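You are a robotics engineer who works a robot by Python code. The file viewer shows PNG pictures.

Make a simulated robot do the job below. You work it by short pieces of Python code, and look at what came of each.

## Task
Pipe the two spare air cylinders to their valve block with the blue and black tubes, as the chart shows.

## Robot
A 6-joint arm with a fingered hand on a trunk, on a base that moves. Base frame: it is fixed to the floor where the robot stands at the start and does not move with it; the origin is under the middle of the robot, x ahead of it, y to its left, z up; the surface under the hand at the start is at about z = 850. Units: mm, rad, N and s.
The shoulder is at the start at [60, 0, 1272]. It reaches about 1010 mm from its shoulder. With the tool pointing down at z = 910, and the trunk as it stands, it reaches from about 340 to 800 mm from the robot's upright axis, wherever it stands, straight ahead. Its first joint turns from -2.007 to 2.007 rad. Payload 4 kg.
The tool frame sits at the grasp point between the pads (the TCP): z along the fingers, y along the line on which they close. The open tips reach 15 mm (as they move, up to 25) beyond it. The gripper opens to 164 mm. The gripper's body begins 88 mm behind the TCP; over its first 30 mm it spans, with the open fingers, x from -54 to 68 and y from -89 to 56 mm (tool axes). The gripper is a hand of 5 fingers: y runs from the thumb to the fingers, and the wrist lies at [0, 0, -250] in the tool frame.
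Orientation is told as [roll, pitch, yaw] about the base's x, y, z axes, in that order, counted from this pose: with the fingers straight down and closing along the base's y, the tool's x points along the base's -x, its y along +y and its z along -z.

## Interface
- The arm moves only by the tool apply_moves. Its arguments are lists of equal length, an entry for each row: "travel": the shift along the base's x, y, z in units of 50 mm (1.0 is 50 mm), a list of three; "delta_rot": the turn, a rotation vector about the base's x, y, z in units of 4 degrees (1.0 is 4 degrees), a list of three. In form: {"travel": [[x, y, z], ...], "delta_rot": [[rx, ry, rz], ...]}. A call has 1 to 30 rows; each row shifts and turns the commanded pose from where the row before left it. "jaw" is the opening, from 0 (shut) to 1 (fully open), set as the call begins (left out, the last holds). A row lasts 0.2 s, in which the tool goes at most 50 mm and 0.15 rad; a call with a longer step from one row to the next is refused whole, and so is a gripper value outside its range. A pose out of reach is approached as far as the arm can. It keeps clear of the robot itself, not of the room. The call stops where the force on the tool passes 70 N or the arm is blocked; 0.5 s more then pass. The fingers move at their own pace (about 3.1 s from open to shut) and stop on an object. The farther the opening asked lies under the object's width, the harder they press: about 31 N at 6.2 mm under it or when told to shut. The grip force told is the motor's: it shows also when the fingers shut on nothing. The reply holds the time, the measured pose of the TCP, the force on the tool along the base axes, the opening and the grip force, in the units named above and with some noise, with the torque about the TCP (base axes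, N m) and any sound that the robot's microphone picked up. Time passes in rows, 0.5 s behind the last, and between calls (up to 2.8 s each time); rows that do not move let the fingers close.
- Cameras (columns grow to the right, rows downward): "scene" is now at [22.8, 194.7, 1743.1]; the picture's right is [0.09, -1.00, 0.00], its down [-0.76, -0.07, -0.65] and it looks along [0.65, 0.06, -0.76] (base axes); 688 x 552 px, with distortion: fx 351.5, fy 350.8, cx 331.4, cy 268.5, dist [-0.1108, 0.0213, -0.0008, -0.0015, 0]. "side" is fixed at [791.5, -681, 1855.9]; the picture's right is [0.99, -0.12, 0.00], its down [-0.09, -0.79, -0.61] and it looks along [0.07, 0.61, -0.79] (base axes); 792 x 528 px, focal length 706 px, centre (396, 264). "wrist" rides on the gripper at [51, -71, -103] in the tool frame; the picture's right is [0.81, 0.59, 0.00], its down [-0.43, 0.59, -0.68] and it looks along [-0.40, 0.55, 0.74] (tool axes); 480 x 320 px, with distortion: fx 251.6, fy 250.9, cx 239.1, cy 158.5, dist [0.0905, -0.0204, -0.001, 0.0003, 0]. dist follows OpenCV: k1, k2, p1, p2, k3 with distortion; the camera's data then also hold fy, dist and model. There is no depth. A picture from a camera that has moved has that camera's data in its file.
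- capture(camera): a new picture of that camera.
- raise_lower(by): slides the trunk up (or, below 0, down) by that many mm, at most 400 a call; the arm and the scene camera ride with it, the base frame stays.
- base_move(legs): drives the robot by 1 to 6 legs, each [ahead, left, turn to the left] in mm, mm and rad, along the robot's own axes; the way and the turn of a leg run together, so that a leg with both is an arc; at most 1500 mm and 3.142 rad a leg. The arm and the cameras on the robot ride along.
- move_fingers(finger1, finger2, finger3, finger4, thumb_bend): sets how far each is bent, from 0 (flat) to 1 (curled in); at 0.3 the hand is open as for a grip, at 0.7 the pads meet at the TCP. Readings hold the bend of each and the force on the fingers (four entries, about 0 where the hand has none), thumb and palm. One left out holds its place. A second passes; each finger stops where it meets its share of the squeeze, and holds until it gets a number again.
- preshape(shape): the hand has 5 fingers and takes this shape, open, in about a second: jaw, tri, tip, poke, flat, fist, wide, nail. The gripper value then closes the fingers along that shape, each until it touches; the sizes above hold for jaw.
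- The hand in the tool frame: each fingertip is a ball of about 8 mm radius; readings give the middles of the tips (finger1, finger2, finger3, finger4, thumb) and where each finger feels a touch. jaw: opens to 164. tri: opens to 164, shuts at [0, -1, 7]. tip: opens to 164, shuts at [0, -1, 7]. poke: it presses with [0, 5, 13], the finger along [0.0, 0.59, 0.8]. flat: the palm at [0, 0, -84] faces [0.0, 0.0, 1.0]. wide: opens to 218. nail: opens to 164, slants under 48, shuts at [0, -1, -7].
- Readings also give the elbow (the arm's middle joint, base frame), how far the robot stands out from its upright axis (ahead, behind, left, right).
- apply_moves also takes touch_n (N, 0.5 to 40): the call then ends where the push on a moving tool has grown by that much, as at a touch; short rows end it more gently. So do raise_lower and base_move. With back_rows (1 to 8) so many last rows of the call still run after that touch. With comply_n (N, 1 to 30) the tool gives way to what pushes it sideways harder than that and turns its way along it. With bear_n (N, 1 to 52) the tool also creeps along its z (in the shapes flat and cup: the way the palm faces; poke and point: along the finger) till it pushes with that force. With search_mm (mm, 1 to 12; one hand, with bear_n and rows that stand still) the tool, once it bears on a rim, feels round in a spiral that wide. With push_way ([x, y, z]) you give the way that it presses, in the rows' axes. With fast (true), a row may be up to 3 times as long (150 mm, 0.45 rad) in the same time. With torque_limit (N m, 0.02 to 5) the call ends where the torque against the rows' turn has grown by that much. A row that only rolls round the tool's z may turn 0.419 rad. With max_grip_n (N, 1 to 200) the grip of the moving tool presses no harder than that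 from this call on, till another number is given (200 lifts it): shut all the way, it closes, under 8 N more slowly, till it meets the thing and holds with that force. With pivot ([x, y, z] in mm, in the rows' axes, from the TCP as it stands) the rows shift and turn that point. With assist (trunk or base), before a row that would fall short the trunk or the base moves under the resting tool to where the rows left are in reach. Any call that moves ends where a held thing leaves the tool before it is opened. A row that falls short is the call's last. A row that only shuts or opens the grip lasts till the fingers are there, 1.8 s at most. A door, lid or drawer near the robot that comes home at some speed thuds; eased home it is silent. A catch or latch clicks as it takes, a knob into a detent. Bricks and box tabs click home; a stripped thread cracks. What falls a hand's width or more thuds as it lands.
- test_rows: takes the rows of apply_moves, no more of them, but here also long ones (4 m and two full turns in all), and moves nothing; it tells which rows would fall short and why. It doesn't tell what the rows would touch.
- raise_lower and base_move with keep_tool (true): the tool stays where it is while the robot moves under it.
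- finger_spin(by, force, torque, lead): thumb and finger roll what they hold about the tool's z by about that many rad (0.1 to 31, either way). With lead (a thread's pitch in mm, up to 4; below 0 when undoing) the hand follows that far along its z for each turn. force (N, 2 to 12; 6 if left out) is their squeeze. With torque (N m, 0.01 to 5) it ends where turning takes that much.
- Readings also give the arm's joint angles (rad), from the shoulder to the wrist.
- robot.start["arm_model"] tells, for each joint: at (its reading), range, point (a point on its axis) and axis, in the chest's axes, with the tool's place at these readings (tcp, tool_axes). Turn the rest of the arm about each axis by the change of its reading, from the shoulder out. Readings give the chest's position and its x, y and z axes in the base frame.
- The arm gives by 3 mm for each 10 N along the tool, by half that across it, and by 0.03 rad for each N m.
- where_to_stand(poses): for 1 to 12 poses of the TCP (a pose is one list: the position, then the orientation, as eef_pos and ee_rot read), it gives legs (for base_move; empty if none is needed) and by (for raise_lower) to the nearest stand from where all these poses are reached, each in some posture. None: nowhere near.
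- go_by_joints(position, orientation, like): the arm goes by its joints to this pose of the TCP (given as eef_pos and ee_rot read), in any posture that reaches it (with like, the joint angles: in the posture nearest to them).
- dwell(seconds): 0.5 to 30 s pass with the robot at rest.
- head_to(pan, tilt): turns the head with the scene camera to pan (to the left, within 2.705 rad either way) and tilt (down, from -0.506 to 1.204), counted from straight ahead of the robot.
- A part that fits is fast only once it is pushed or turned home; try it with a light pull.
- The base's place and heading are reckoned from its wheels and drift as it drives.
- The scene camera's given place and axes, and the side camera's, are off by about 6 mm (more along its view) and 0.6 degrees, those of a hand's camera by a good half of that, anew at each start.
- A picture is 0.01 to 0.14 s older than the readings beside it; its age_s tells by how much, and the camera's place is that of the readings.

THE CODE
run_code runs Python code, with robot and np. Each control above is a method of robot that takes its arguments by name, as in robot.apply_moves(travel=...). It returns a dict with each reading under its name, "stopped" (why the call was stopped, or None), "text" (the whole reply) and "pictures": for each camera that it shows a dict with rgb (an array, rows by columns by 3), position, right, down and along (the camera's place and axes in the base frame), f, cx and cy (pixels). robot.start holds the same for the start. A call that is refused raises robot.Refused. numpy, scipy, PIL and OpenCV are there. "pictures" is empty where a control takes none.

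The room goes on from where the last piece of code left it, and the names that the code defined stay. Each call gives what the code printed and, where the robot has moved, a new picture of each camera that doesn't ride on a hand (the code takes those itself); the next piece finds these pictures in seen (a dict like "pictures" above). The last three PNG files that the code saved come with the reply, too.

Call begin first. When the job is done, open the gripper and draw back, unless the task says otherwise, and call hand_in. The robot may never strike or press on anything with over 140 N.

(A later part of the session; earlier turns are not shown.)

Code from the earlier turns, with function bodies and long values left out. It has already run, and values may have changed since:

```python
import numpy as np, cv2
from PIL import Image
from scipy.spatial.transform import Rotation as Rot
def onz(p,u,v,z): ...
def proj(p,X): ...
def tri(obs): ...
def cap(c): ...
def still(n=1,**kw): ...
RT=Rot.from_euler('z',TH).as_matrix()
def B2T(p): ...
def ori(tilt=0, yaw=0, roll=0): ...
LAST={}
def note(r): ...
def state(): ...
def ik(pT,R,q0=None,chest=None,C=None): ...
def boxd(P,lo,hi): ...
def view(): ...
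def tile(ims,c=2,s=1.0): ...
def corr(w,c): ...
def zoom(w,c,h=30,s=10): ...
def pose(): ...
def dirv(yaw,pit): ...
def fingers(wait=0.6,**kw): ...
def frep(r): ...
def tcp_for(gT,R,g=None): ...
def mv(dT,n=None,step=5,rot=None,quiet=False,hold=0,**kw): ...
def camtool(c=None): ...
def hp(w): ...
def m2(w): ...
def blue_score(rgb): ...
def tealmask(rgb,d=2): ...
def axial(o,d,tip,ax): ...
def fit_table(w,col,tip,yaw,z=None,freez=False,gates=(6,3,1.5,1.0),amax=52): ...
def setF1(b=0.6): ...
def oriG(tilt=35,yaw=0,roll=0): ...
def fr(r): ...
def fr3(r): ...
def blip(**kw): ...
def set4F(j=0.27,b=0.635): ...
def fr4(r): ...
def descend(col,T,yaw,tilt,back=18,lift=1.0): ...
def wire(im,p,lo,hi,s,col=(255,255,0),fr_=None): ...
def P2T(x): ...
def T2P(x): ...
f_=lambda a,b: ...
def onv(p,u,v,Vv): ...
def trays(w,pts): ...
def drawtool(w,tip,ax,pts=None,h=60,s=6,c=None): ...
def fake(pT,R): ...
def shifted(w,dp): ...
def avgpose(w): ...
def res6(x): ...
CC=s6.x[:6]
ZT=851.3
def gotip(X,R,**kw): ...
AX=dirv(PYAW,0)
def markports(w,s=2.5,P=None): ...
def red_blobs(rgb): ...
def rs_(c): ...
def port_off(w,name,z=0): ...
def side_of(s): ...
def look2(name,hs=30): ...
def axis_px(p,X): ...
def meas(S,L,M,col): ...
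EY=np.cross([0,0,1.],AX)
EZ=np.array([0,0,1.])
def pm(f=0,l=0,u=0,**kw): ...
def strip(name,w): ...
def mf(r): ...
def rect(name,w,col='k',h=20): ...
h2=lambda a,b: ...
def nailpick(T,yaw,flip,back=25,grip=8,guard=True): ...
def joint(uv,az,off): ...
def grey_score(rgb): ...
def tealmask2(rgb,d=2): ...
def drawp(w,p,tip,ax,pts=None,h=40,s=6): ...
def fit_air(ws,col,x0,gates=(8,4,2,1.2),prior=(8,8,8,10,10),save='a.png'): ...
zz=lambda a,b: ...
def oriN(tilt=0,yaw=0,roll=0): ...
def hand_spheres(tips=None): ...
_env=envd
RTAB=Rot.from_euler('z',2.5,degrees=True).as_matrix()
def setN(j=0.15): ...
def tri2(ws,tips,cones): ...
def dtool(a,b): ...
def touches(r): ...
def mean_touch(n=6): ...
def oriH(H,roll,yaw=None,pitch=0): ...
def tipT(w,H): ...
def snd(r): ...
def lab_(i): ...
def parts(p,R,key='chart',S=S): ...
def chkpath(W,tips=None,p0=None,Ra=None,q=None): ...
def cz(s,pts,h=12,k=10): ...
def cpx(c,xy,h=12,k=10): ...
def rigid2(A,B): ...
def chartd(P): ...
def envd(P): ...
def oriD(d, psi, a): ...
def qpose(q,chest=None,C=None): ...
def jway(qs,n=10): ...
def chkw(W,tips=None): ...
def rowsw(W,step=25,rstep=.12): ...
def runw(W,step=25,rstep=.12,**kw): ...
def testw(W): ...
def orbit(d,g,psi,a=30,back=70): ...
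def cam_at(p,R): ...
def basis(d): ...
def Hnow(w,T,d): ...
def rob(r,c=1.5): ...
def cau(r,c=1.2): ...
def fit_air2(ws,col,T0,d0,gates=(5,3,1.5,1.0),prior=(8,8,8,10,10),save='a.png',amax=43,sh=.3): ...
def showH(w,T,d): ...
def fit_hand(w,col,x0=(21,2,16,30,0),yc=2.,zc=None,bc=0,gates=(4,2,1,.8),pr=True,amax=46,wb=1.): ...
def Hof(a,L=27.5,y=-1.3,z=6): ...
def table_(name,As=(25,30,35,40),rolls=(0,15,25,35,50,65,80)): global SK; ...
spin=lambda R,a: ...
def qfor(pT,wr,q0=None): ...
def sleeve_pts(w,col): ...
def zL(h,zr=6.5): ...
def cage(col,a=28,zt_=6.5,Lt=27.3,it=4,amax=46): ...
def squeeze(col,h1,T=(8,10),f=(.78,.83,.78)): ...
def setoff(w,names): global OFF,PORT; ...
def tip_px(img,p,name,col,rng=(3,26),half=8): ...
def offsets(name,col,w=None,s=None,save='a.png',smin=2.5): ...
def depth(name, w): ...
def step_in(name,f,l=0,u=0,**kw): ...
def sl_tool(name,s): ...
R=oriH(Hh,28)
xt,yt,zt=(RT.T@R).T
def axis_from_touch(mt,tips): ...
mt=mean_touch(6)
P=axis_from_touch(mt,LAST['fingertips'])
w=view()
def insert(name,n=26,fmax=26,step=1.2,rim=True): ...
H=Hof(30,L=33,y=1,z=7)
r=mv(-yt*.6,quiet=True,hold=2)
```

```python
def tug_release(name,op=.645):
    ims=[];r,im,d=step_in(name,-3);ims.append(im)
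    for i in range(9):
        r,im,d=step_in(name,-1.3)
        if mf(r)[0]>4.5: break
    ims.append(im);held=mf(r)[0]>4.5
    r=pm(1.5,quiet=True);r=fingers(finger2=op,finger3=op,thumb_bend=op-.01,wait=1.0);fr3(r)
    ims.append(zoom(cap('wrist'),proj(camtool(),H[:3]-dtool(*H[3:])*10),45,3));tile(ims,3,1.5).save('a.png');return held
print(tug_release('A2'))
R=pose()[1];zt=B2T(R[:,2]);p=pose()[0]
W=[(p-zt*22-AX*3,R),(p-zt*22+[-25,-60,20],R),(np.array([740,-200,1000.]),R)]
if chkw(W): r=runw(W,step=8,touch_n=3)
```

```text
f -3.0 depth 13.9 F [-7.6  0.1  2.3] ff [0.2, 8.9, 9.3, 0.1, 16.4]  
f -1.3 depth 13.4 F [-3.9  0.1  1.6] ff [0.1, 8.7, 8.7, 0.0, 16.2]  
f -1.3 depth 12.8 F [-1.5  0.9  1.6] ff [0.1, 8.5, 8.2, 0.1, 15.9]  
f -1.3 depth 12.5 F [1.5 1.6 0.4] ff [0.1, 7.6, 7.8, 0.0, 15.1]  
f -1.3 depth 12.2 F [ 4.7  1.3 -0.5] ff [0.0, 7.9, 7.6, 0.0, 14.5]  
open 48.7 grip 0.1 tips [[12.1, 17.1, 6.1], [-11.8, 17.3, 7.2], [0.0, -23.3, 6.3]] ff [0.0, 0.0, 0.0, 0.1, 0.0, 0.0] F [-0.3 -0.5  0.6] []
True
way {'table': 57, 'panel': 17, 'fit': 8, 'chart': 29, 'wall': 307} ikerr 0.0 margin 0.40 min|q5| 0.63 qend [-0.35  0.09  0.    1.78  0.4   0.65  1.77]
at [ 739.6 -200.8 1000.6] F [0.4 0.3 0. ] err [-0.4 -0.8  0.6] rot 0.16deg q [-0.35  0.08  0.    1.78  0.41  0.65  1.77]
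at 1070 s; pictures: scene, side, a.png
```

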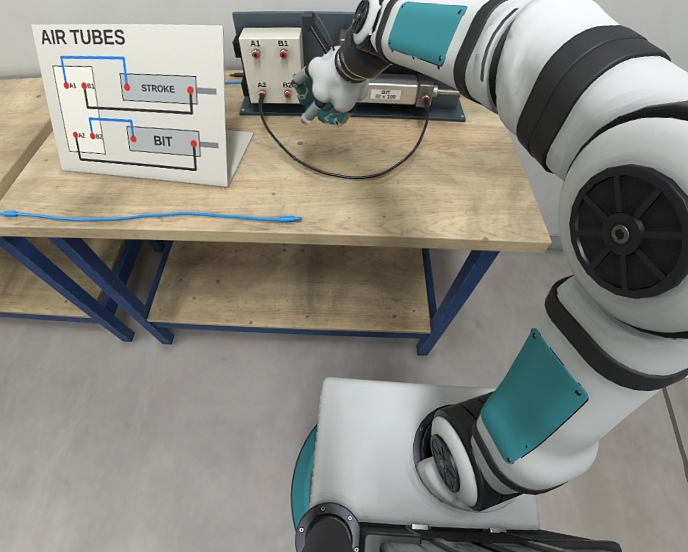

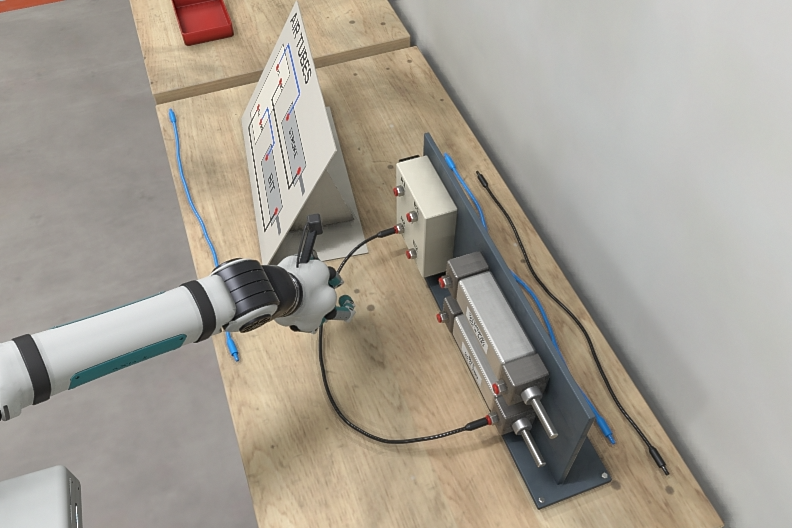

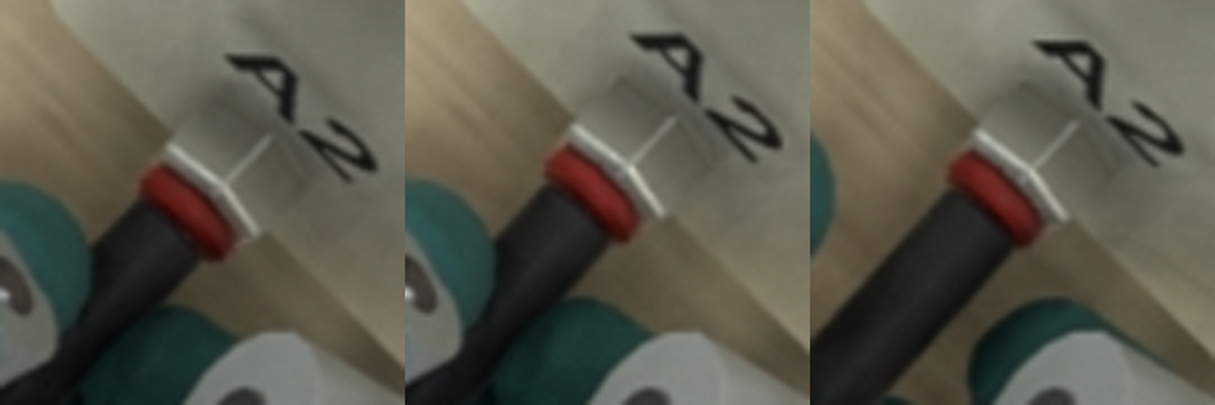

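```python
W=[(np.array([620,-200,960.]),oriN(0,30)),(np.array([580,-170,930.]),ori(0,-85))]
if chkw(W):
    r=runw(W[:1]);r=note(robot.preshape(shape='nail'));r=note(still(10,jaw=.16));frep(r)
    r=runw(W[1:]);w=view();Image.fromarray(markports(w,2)).save('a.png')
```

```text
way {'table': 63, 'panel': 165, 'fit': 152, 'chart': 136, 'wall': 450} ikerr 0.0 margin 0.06 min|q5| 0.84 qend [-0.64  0.19  0.    1.68  0.    1.27  0.56]
at [ 619.2 -199.1  960.5] F [ 0.2  0.2 -0.1] err [-0.8  0.9  0.5] rot 0.29deg q [-0.55  0.21  0.    1.58 -0.    1.35  1.6 ] 
bend [0.05, 0.7, 0.7, 0.0, 0.58] tips [[108.7, -35.0, -8.2], [11.5, 17.3, -8.4], [-11.2, 17.5, -8.0], [-113.2, -37.5, -11.8], [0.6, -21.5, -8.3]] ff [0.0, 0.0, 0.0, 0.0, 0.0, 0.1] grip 0.0 open 26.3
at [ 580.9 -168.   930.6] F [-0.2  0.5  0.3] err [0.9 2.  0.6] rot 0.62deg q [-0.64  0.18  0.    1.69  0.    1.27  0.55]
at 1080 s; pictures: scene, side, a.png
```

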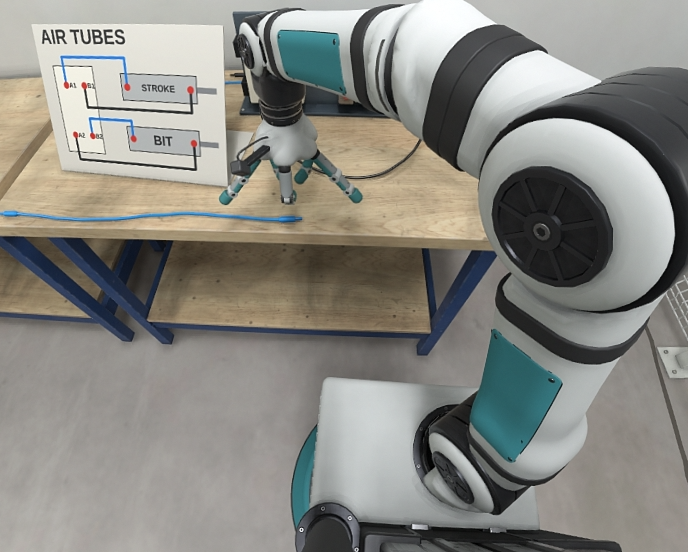

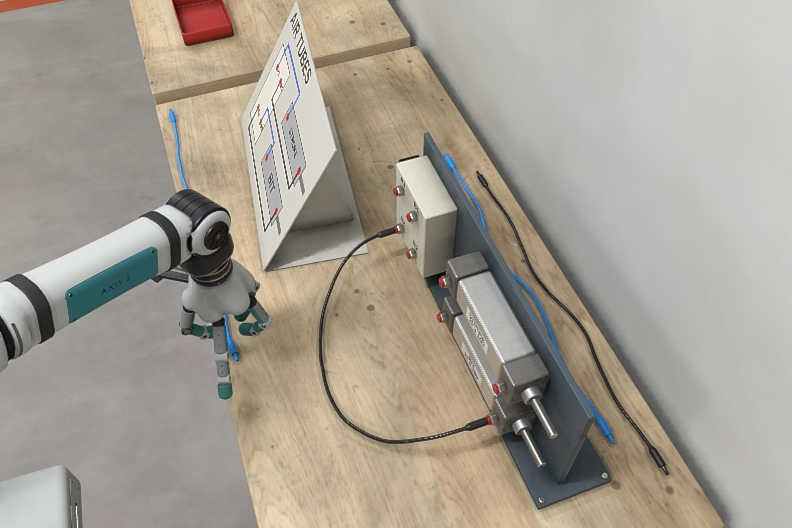

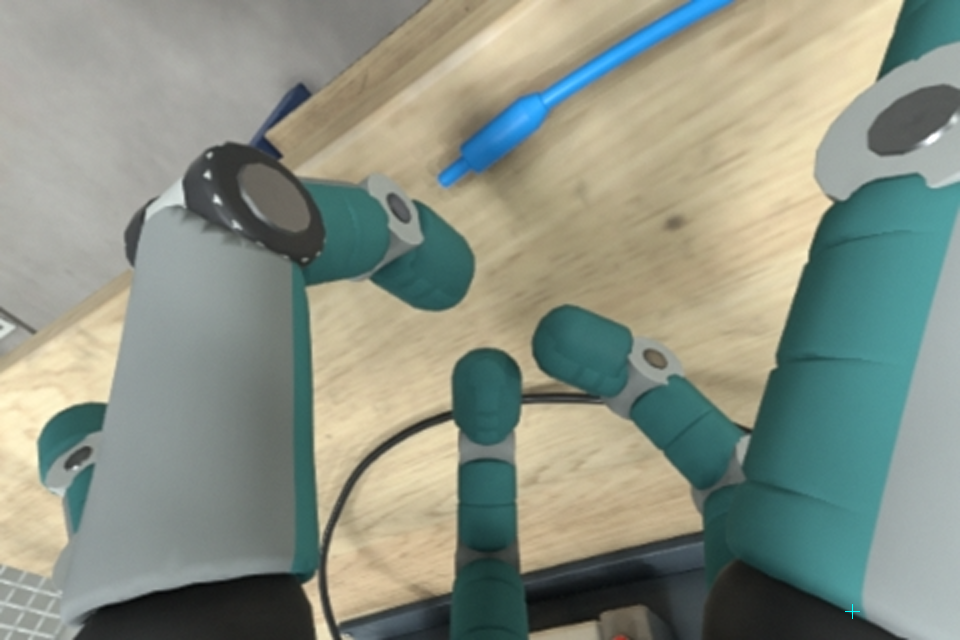

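```python
def click_table(w,tip,cone,col):
    p=corr(w,CC);a=B2T(onz(p,*h2(*tip),ZT+5.5));b=B2T(onz(p,*h2(*cone),ZT+5.5));yaw=np.degrees(np.arctan2(*(a-b)[[1,0]]));print(a,yaw,np.linalg.norm(a-b))
    return fit_table(w,col,a,yaw,amax=42,gates=(4,2,1))
T,yaw,im=click_table(w,(443,182),(546,101),'b');Image.fromarray(im).save('a.png')
```

```text
[ 575.09 -183.43  856.8 ] -81.62046329861286 45.798474985708104
sleeve tip [ 574.6 -183.2  856.8] yaw -81.5 n 145 rms 0.16
at 1080 s; pictures: a.png
```

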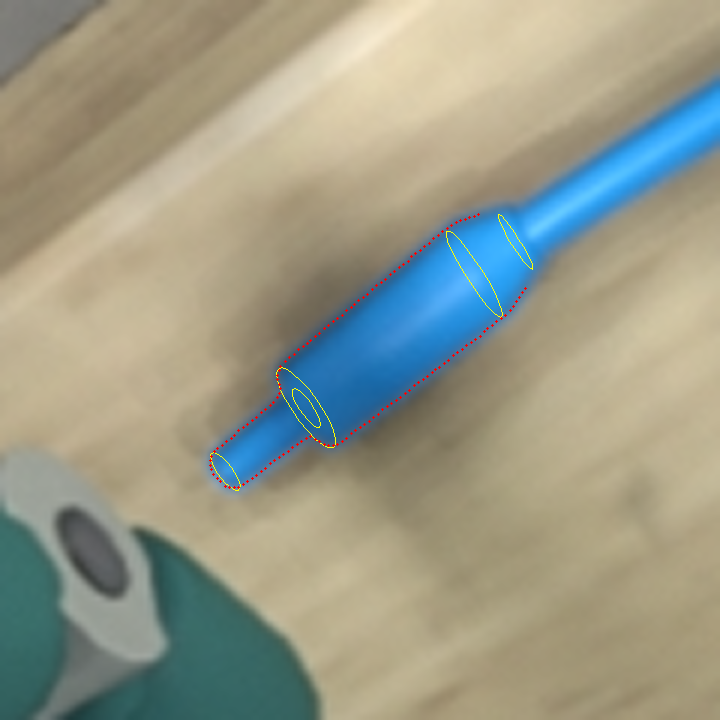

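```python
r=nailpick(T,yaw,False)
if r['finger_force']>5 and 6<r['opening']<12:
    W=[(np.array([615,-260,885.]),ori(0,-85)),(np.array([622,-600,880.]),ori(0,-90)),(np.array([622,-734,872.]),ori(0,-90))]
    if chkw(W) or True:
        r=runw(W,step=15);fr3(r)
w=view();Image.fromarray(markports(w,2)).save('a.png')
```

```text
at [ 572.1 -159.3  851.4] F [0.1 0.2 0.4] q [-0.66  0.24  0.    1.82  0.    1.09  0.52] STOP stopped in row 15: the force on the tool changed by as much as was asked; the commanded pose now lies on the row's line, as far along as the tool got
open 11.8 grip 5.1 tips [[9.1, 11.3, -8.3], [-7.8, 10.5, -7.7], [-0.1, -12.8, -8.0]] ff [0.0, 3.0, 1.7, 3.7, 4.1, 0.1] F [-0.  -0.2  4.6] ['touch: [-, [8.1, 6.1, -4.9], [-6.8, 5.0, -7.0], [-107.1, -35.1, 1.1], [-0.4, -7.0, -7.0]]']
at [ 570.9 -157.9  864.1] F [ 0.7 -0.9  1. ] q [-0.66  0.22  0.    1.8   0.    1.11  0.52] 
open 11.7 grip 7.7 tips [[9.1, 11.3, -8.3], [-6.8, 10.8, -7.4], [-0.1, -12.8, -8.0]] ff [0.0, 3.4, 3.1, 0.0, 5.9, 0.0] F [ 0.7 -0.9  1. ] ['touch: [-, [7.3, 5.4, -7.9], [-6.0, 5.2, -6.7], -, [-0.2, -7.7, -8.4]]']
way {'table': 5, 'panel': 236, 'fit': 222, 'chart': 130, 'wall': 502} ikerr 0.0 margin 0.26 min|q5| 1.12 qend [ 0.54  0.27  0.    1.72  0.    1.15 -0.54]
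at [ 620.7 -735.5  873.6] F [-0.   0.4 -0.5] err [-1.3 -1.5  1.6] rot 0.43deg q [ 0.54  0.26  0.    1.73 -0.    1.15 -0.54] 
open 11.7 grip 8.4 tips [[6.7, 10.6, -7.5], [-8.0, 9.5, -8.5], [-0.1, -12.8, -8.0]] ff [0.0, 2.8, 3.7, 0.1, 6.1, 0.0] F [-0.   0.4 -0.5] ['touch: [-, [7.2, 5.6, -7.3], [-7.0, 4.3, -7.1], -, [-0.5, -7.3, -7.6]]']
at 1103 s; pictures: scene, side, a.png
```

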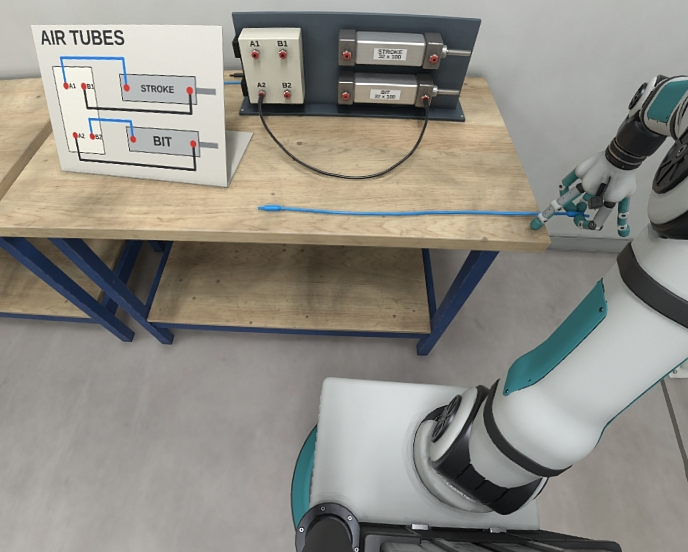

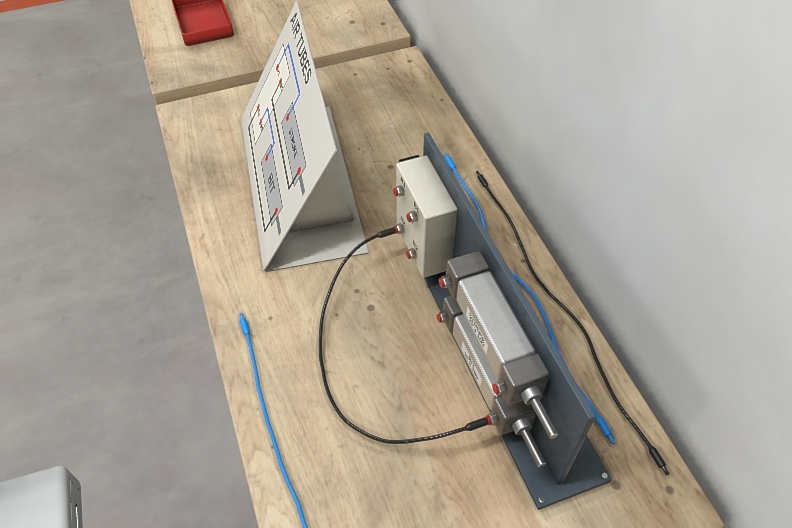

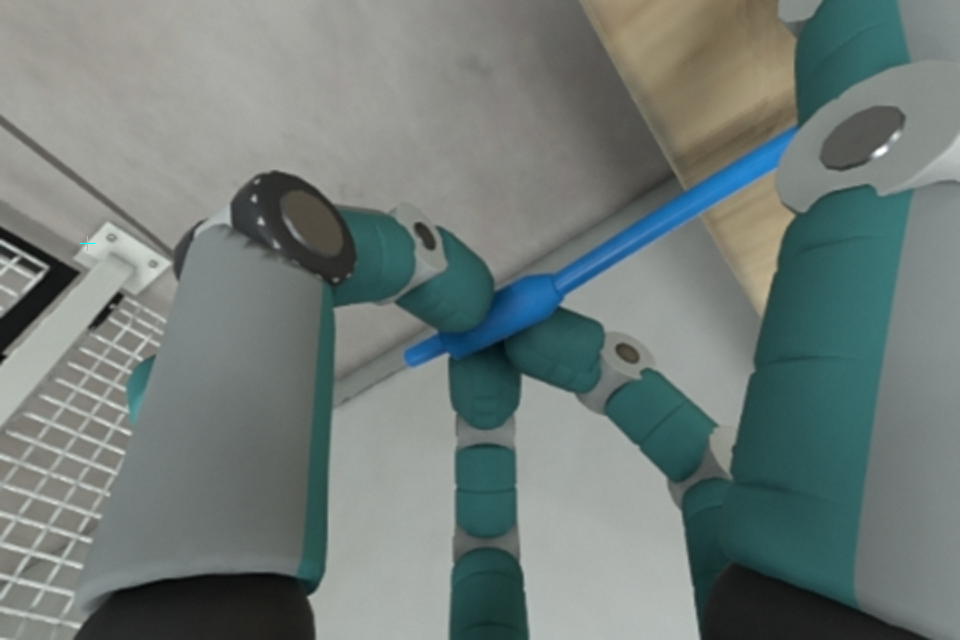

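```python
def setC():
    note(robot.move_fingers(finger1=1.0));note(robot.dwell(seconds=6))
    for i in range(6):
        if LAST['bend'][0]>.985: break
        note(robot.dwell(seconds=1.5))
    r=fingers(finger2=.65,finger3=.65,thumb_bend=.64,finger4=.56,wait=3.5)
    for i in range(5):
        if abs(LAST['bend'][3]-.56)<.02: break
        note(robot.dwell(seconds=1.5))
    frep(LAST);return LAST
r=mv([0,0,-3],quiet=True,touch_n=2);r=note(still(7,jaw=.2,max_grip_n=24));r=mv([0,0,28],step=8,quiet=True);r=state();wa=view()
r=setC()
W=[(np.array([622,-734,905.]),oriN(0,0)),(np.array([622,-734,905.]),oriN(0,-90))]
if chkw(W):
    r=runw(W,rstep=.14);r=state();wb=view();tile([wa,wb],2,1.5).save('a.png')
```

```text
bend [1.0, 0.65, 0.65, 0.56, 0.64] tips [[-19.7, 6.8, -47.0], [10.8, 15.2, 7.2], [-11.4, 14.6, 6.6], [-34.5, -10.6, 6.2], [0.6, -20.2, 6.4]] ff [0.0, 0.0, 0.1, 0.0, 0.0, 0.0] grip 0.0 open 48.2
way {'table': 44, 'panel': 262, 'fit': 294, 'chart': 610, 'wall': 458} ikerr 0.0 margin 0.19 min|q5| 1.21 qend [ 0.54  0.24  0.    1.68 -0.    1.22  2.61]
at [ 620.8 -735.2  905.7] F [-1.   0.  -0.6] err [-1.2 -1.2  0.7] rot 0.55deg q [ 0.54  0.24  0.    1.67 -0.    1.23  2.61]
at 1126 s; pictures: scene, side, a.png
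```

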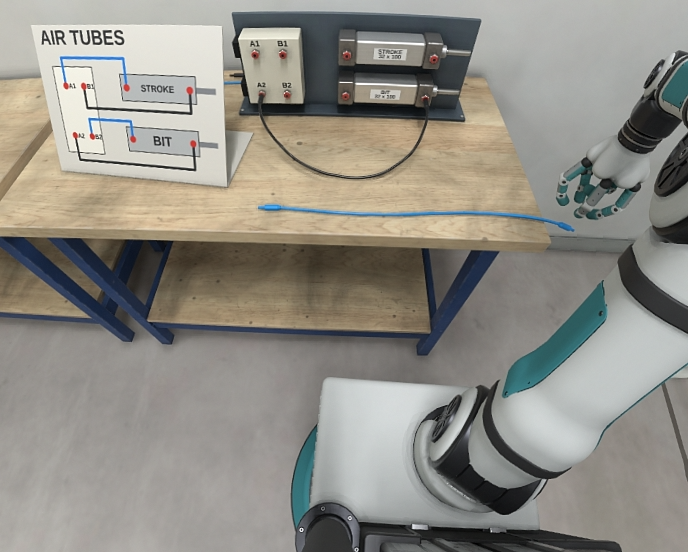

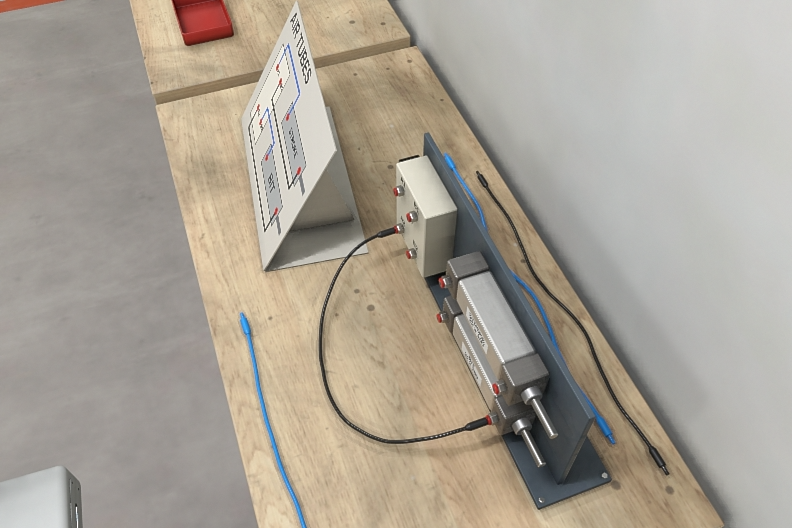

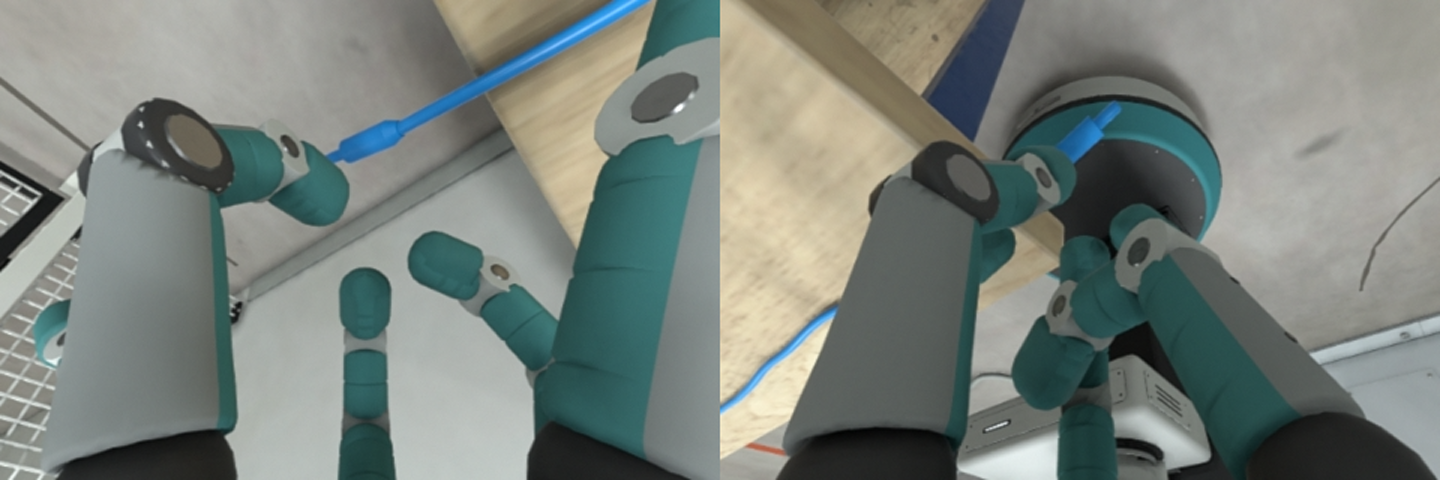

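```python
r=mv([28,8,-12],step=10,quiet=True);r=state();wc=view()
Xs,e=tri([(corr(wa,CC),345/1.5,152/1.5),(corr(wb,CC),250,84.7)]);Xs=B2T(Xs);print(Xs,e)
d0=dirv(-90,-26)
Ts,ds=fit_air2([wa,wb,wc],'b',Xs+d0*13,d0,gates=(6,3,1.5,1),save='b.png',prior=(4,4,4,10,10))
```

```text
[ 620.14 -743.32  836.79] [0.16, 0.16]
air: tip [ 621.3 -755.3  830.7] dir [ 0.01 -0.94 -0.35] n [62, 56, 71] shift [ 0.2 -0.1  0.3  0.8  0.6 -0.4 -1.  -0.4  0.1  0.2]
at 1128 s; pictures: scene, side, b.png
```

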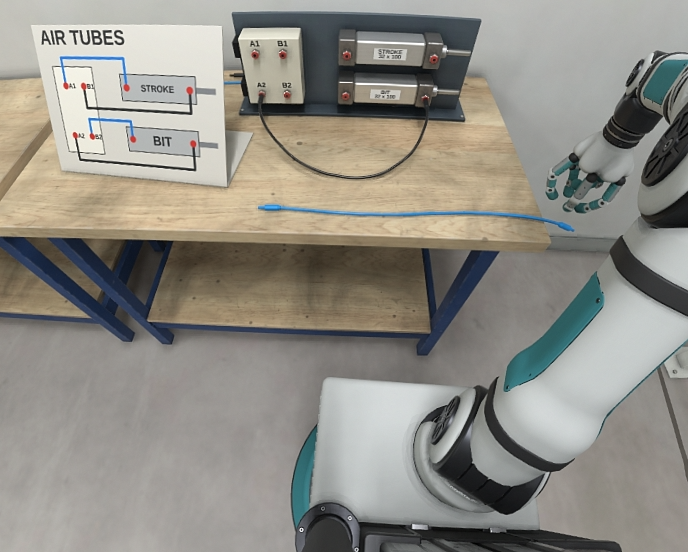

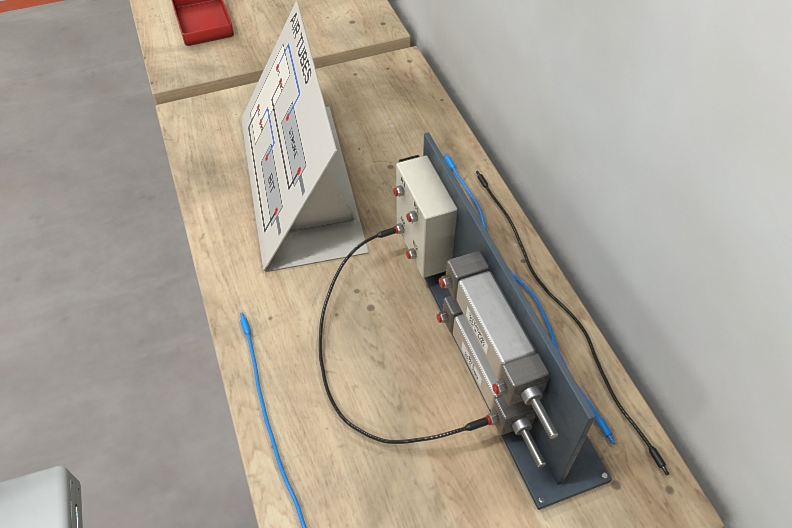

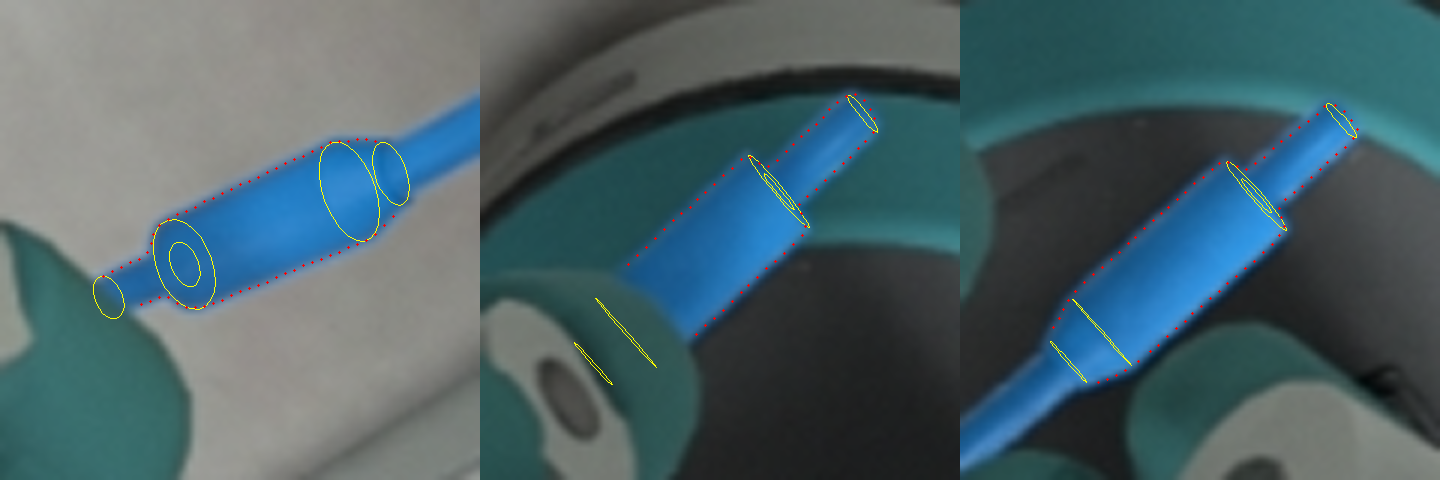

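```python
def oriV(d,h,a):
    d=np.array(d,float);d/=np.linalg.norm(d);h=np.array(h,float);h=h-d*(h@d);h/=np.linalg.norm(h);a=np.radians(a)
    z=d*np.sin(a)+h*np.cos(a);x=d*np.cos(a)-h*np.sin(a);return RT@np.c_[x,np.cross(z,x),z]
Rg=oriV(ds,[0,0,-1],27);pg=tcp_for(Ts-ds*29.5,Rg,np.array([0,-2.2,7.5]));xt,yt,zt=(RT.T@Rg).T
W=[(pg-zt*35,Rg),(pg,Rg)]
if chkw(W):
    r=runw(W[:1],step=10);r=runw(W[1:],step=3,touch_n=3);r=state()
    ok,h1=cage('b',a=27,zt_=8.2,Lt=29.5);print(ok)
```

```text
way {'table': -6, 'panel': 284, 'fit': 319, 'chart': 610, 'wall': 454} ikerr 0.0 margin 0.22 min|q5| 1.02 qend [ 0.48  0.24  0.    1.83 -0.12  1.02  2.71]
at 1128 s; pictures: none, as the robot has not moved
```

```python
print([B2T(onz(corr(wa,CC),x/1.5,y/1.5,ZT)).round(1) for x,y in((440,10),(465,52),(510,132),(560,222))])
print(parts(pg,Rg,'table',hand_spheres()))
r=fingers(finger4=.61,wait=1.5);frep(r)
for a,rz in((27,0),(27,5),(24,4)):
    R=oriV(ds,[0,0,-1],a)@Rot.from_euler('z',rz,degrees=True).as_matrix();p=tcp_for(Ts-ds*29,R,np.array([0,-2.2,7.5]));print(a,rz,{k:round(v,1) for k,v in parts(p,R,'table',hand_spheres()).items() if v<15})
```

```text
[array([ 590.5, -680.9,  851.3]), array([ 607.2, -679.6,  851.3]), array([ 646.4, -677.6,  851.3]), array([ 707.9, -675.7,  851.3])]
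{'f1.0': np.float64(73.27438408362347), 'f1.1': np.float64(43.1396069780399), 'f1.2': np.float64(40.819419877986306), 'f2.0': np.float64(73.1327394009819), 'f2.1': np.float64(61.36518610160206), 'f2.2': np.float64(55.04691659853942), 'f3.0': np.float64(26.092645943136645), 'f3.1': np.float64(19.445425226887505), 'f3.2': np.float64(21.183836044675292), 'f4.0': np.float64(21.02667288049929), 'f4.1': np.float64(-5.553504132914421), 'f4.2': np.float64(-5.553504132914421), 'f5.0': np.float64(49.630081205380066), 'f5.1': np.float64(43.28431960562359), 'f5.2': np.float64(43.28431960562359), 'palm': np.float64(75.4675644485003), 'w140': np.float64(98.95894832829816), 'w175': np.float64(129.00107862743099), 'w210': np.float64(152.68557545066614), 'w250': np.float64(180.63108259291866), 'cam1': np.float64(129.17613055919546), 'cam2': np.float64(138.3662715045423), 'cam3': np.float64(133.39712760649797)}
bend [1.0, 0.65, 0.65, 0.61, 0.64] tips [[-19.7, 6.8, -47.0], [10.8, 15.2, 7.2], [-11.4, 14.6, 6.6], [-25.5, -9.6, 7.7], [0.6, -20.2, 6.4]] ff [0.1, 0.0, 0.1, 0.0, 0.1, 0.1] grip 0.1 open 48.3
27 0 {'f4.1': np.float64(1.9), 'f4.2': np.float64(3.2)}
27 5 {'f4.1': np.float64(3.0), 'f4.2': np.float64(4.4)}
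24 4 {'f4.1': np.float64(4.8), 'f4.2': np.float64(4.8)}
at 1131 s; pictures: scene, side
```

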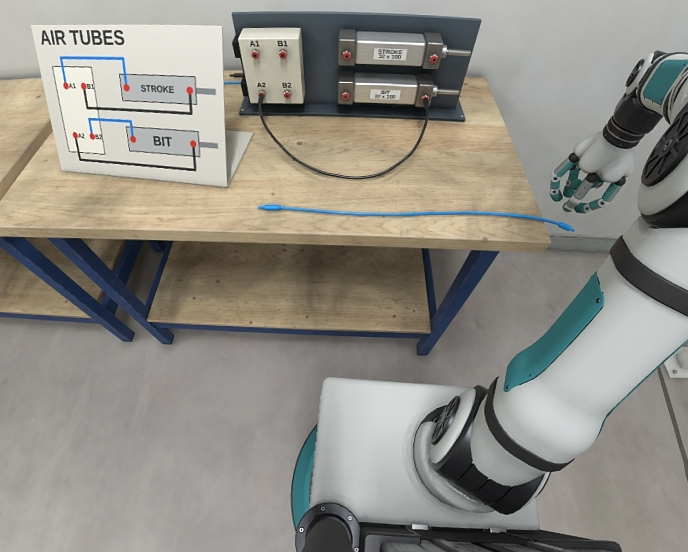

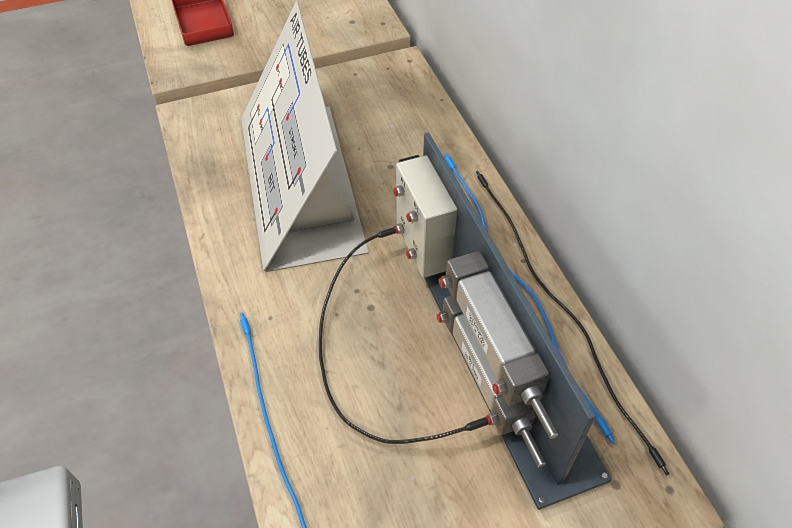

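```python
def envd(P):
    P=np.atleast_2d(P);o=_env(P);Q=(P-[562,-681.5,0])@RTAB;o['table']=boxd(Q,[0,0,815],[600,1190,ZT]);o['chart']=chartd(P);return o
r=fingers(finger4=.57,wait=1.5)
for a in(10,5,0):
    R=oriV(ds,[0,0,-1],a);p=tcp_for(Ts-ds*24,R,np.array([0,-2.2,7]));print(a,{k:round(v,1) for k,v in parts(p,R,'table',hand_spheres()).items() if v<15},ik(p,R)[0].round(2))
R=oriV(ds,[0,0,-1],8);p=tcp_for(Ts-ds*24,R,np.array([0,-2.2,7]));zt=B2T(R[:,2])
W=[(p-zt*35,R),(p,R)]
if chkw(W):
    r=runw(W[:1],step=10);r=runw(W[1:],step=3,touch_n=3)
    r=fingers(finger2=.685,finger3=.685,thumb_bend=.685,wait=1);fr3(r)
    r=mv([0,-14,-7],step=2,touch_n=3);fr3(r)
    r=fingers(finger2=.65,finger3=.65,thumb_bend=.64,wait=1);r=mv(-zt*45,step=5,quiet=True);r=state();wa=view()
    r=mv([35,8,0],step=10,quiet=True);r=state();wb=view();tile([wa,wb],2,1.5).save('a.png')
```

```text
10 {'f4.1': np.float64(5.7), 'f4.2': np.float64(4.9)} [0.61 0.35 0.   1.68 0.16 1.21 2.45]
5 {'f4.1': np.float64(10.0), 'f4.2': np.float64(8.2)} [0.65 0.39 0.   1.64 0.22 1.28 2.4 ]
0 {'f4.1': np.float64(14.4), 'f4.2': np.float64(11.0)} [0.68 0.44 0.   1.6  0.28 1.35 2.36]
way {'table': 6, 'panel': 289, 'fit': 325, 'chart': 634, 'wall': 454} ikerr 0.0 margin 0.09 min|q5| 1.24 qend [0.63 0.37 0.   1.67 0.18 1.24 2.43]
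at [ 620.4 -743.5  882.4] F [ 0.2 -0.6  0.3] err [ 1.5 -1.6  2.3] rot 0.46deg q [0.64 0.35 0.   1.6  0.18 1.32 2.44] 
at [ 618.2 -732.5  844.6] F [0.4 0.9 0.2] err [-0.6  1.9 -1.3] rot 0.35deg q [0.62 0.37 0.   1.67 0.18 1.24 2.43] 
open 45.0 grip 0.1 tips [[7.4, 10.4, 6.6], [-7.0, 10.4, 6.8], [0.4, -12.4, 6.9]] ff [0.0, 0.0, 0.0, 0.0, 0.0, 0.0] F [-0.5  0.1 -0.1] []
at [ 618.1 -747.   838.2] F [ 0.5  0.3 -0.5] q [0.64 0.4  0.   1.65 0.18 1.24 2.41] 
open 45.0 grip 0.1 tips [[7.4, 10.4, 6.6], [-7.0, 10.4, 6.8], [0.4, -12.4, 6.9]] ff [0.0, 0.0, 0.0, 0.0, 0.1, 0.0] F [ 0.5  0.3 -0.5] []
at 1150 s; pictures: scene, side, a.png
```

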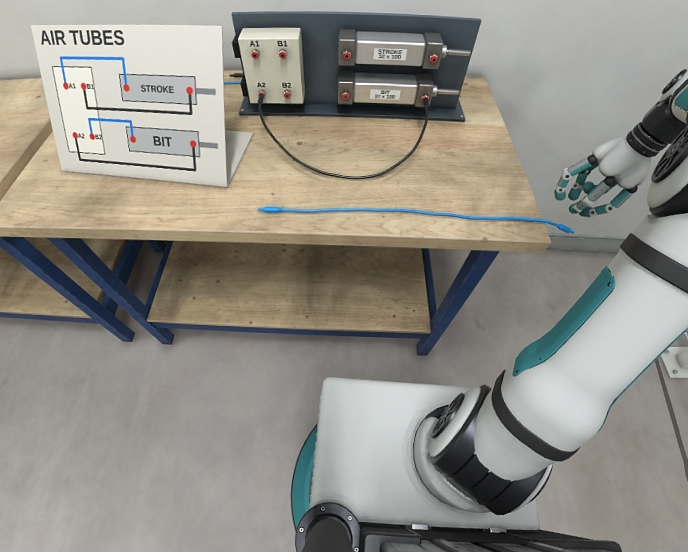

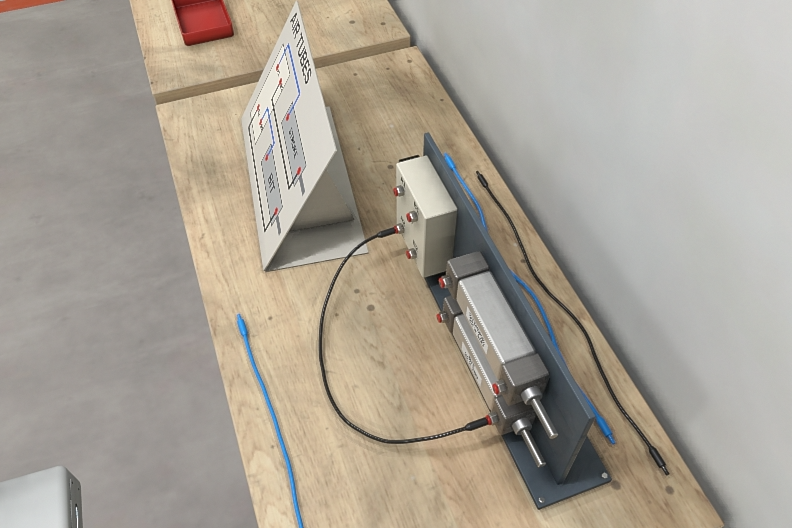

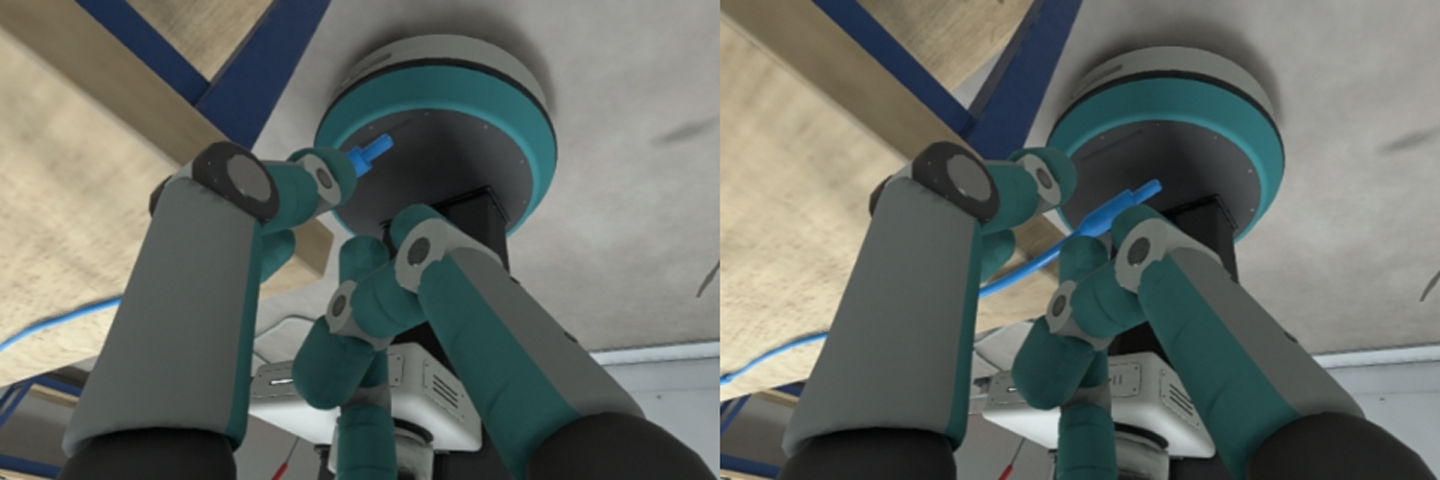

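```python
r=runw([(np.array([622,-740,890.]),oriN(0,0)),(np.array([622,-745,885.]),ori(0,-90))],rstep=.14);r=state();wc=view()
X,e=tri([(corr(wa,CC),391/1.5,139/1.5),(corr(wb,CC),(1158-720)/1.5,186/1.5)]);print(B2T(X),e)
Image.fromarray(markports(wc,2,{'t':B2T(X)})).save('a.png')
Ts,ds=fit_air2([wa,wb,wc],'b',B2T(X),ds,gates=(8,5,3,1.5,1),save='b.png',prior=(6,6,6,10,10))
```

```text
at [ 621.3 -745.7  884.3] F [-0.9  0.6  0.5] err [-0.7 -0.7 -0.7] rot 0.23deg q [ 0.56  0.27  0.    1.69  0.    1.18 -0.56] 
[ 613.75 -753.32  821.51] [1.69, 1.69]
air: tip [ 619. -758.  829.] dir [ 0.02 -0.96 -0.29] n [42, 46, 38] shift [-0.1 -0.3 -0.3 -1.4 -2.1 -0.1  1.4  2.4  0.4 -0. ]
at 1156 s; pictures: scene, side, a.png, b.png
```

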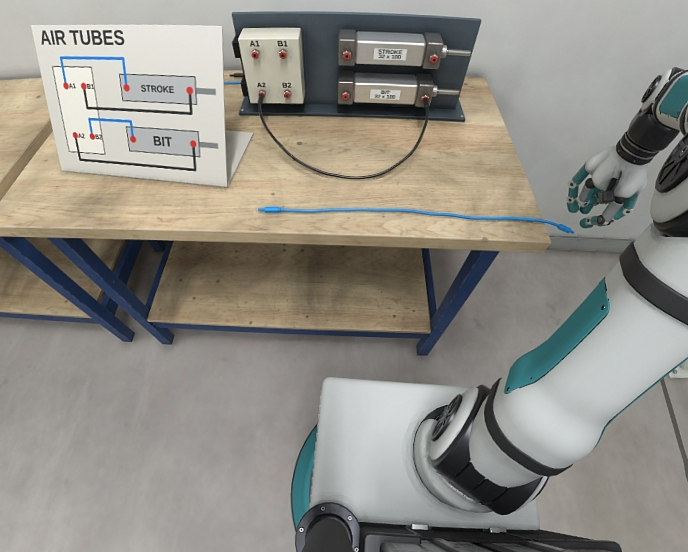

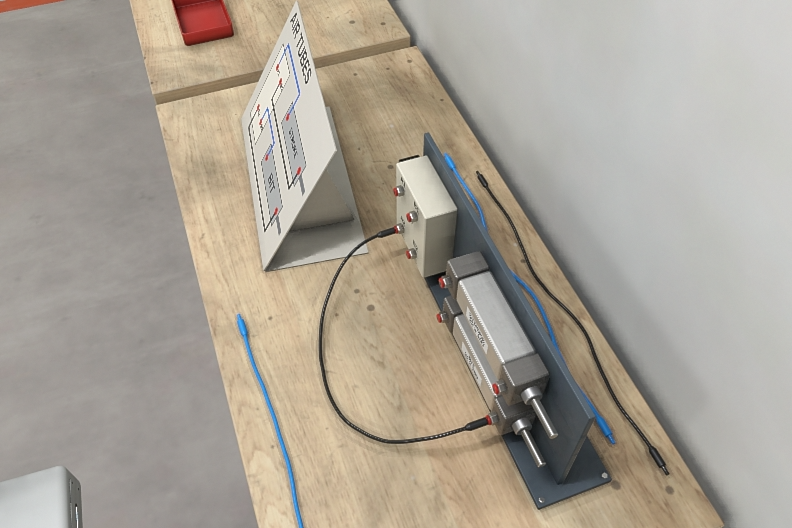

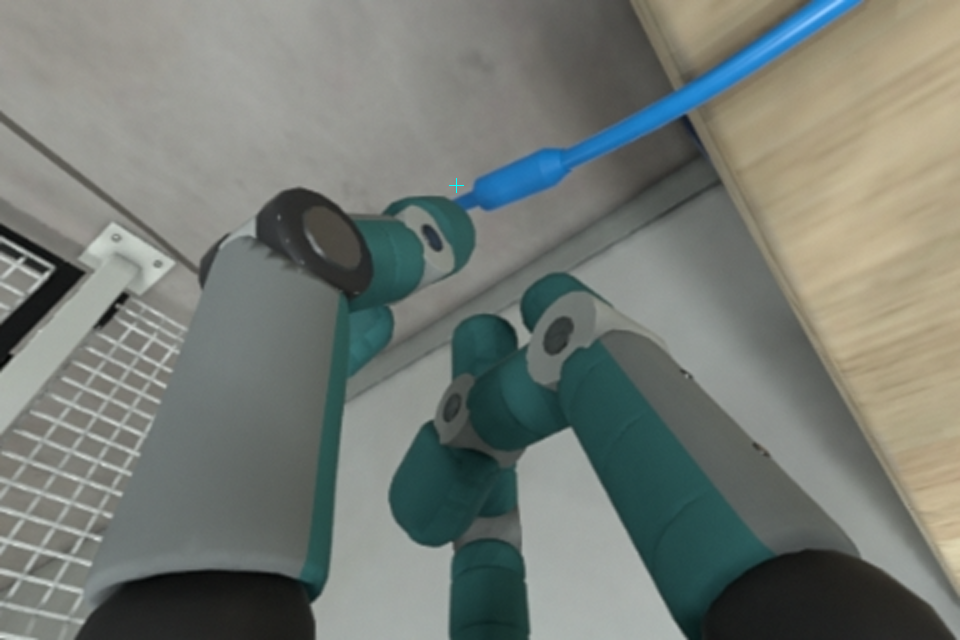

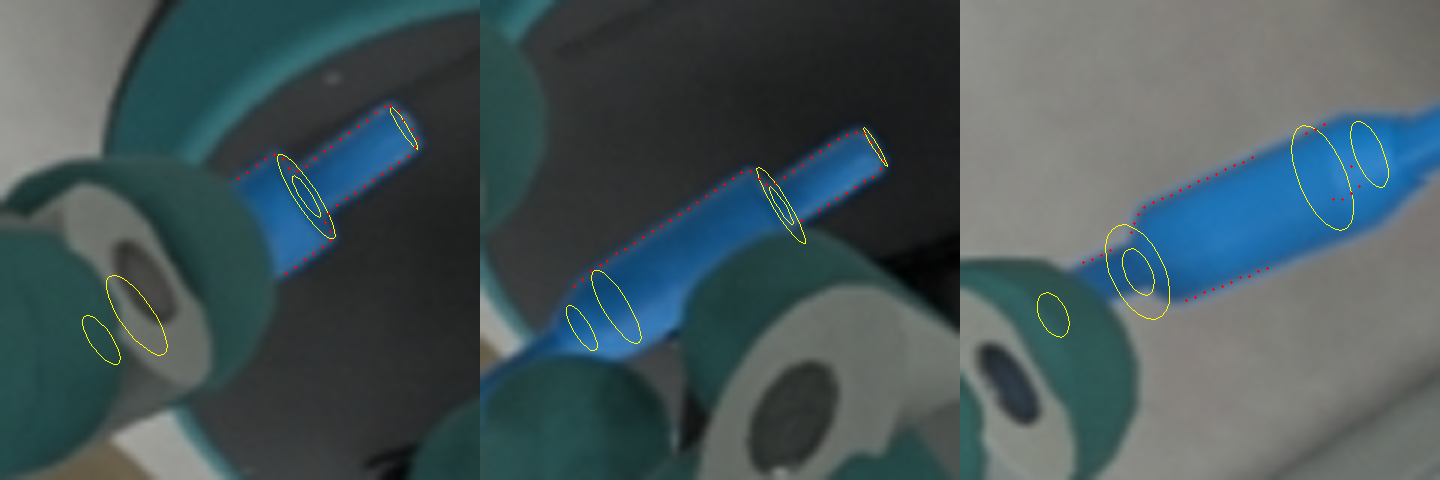

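```python
obs=[(corr(wa,CC),360/1.5,160/1.5),(corr(wb,CC),(1131-720)/1.5,201/1.5),(corr(wc,CC),*h2(481,193))]
for k in((0,2),(1,2),(0,1,2)):
    X,e=tri([obs[i] for i in k]);print(k,B2T(X),e)
Ts,ds=fit_air2([wa,wb,wc],'b',B2T(X)+dirv(-88,-22)*13,dirv(-88,-22),gates=(4,3,1.5,1),save='b.png',prior=(6,6,6,10,10),sh=.5)
```

```text
(0, 2) [ 617.1  -743.44  832.9 ] [1.41, 1.41]
(1, 2) [ 617.53 -742.44  832.81] [2.47, 2.47]
(0, 1, 2) [ 617.67 -742.38  832.77] [0.27, 2.34, 2.59]
air: tip [ 618.6 -756.1  827.5] dir [-0.01 -0.94 -0.34] n [42, 53, 71] shift [ 0.3  0.8 -0.2 -1.  -1.1 -0.6  0.7  0.4  0.8  0.1]
at 1156 s; pictures: b.png
```

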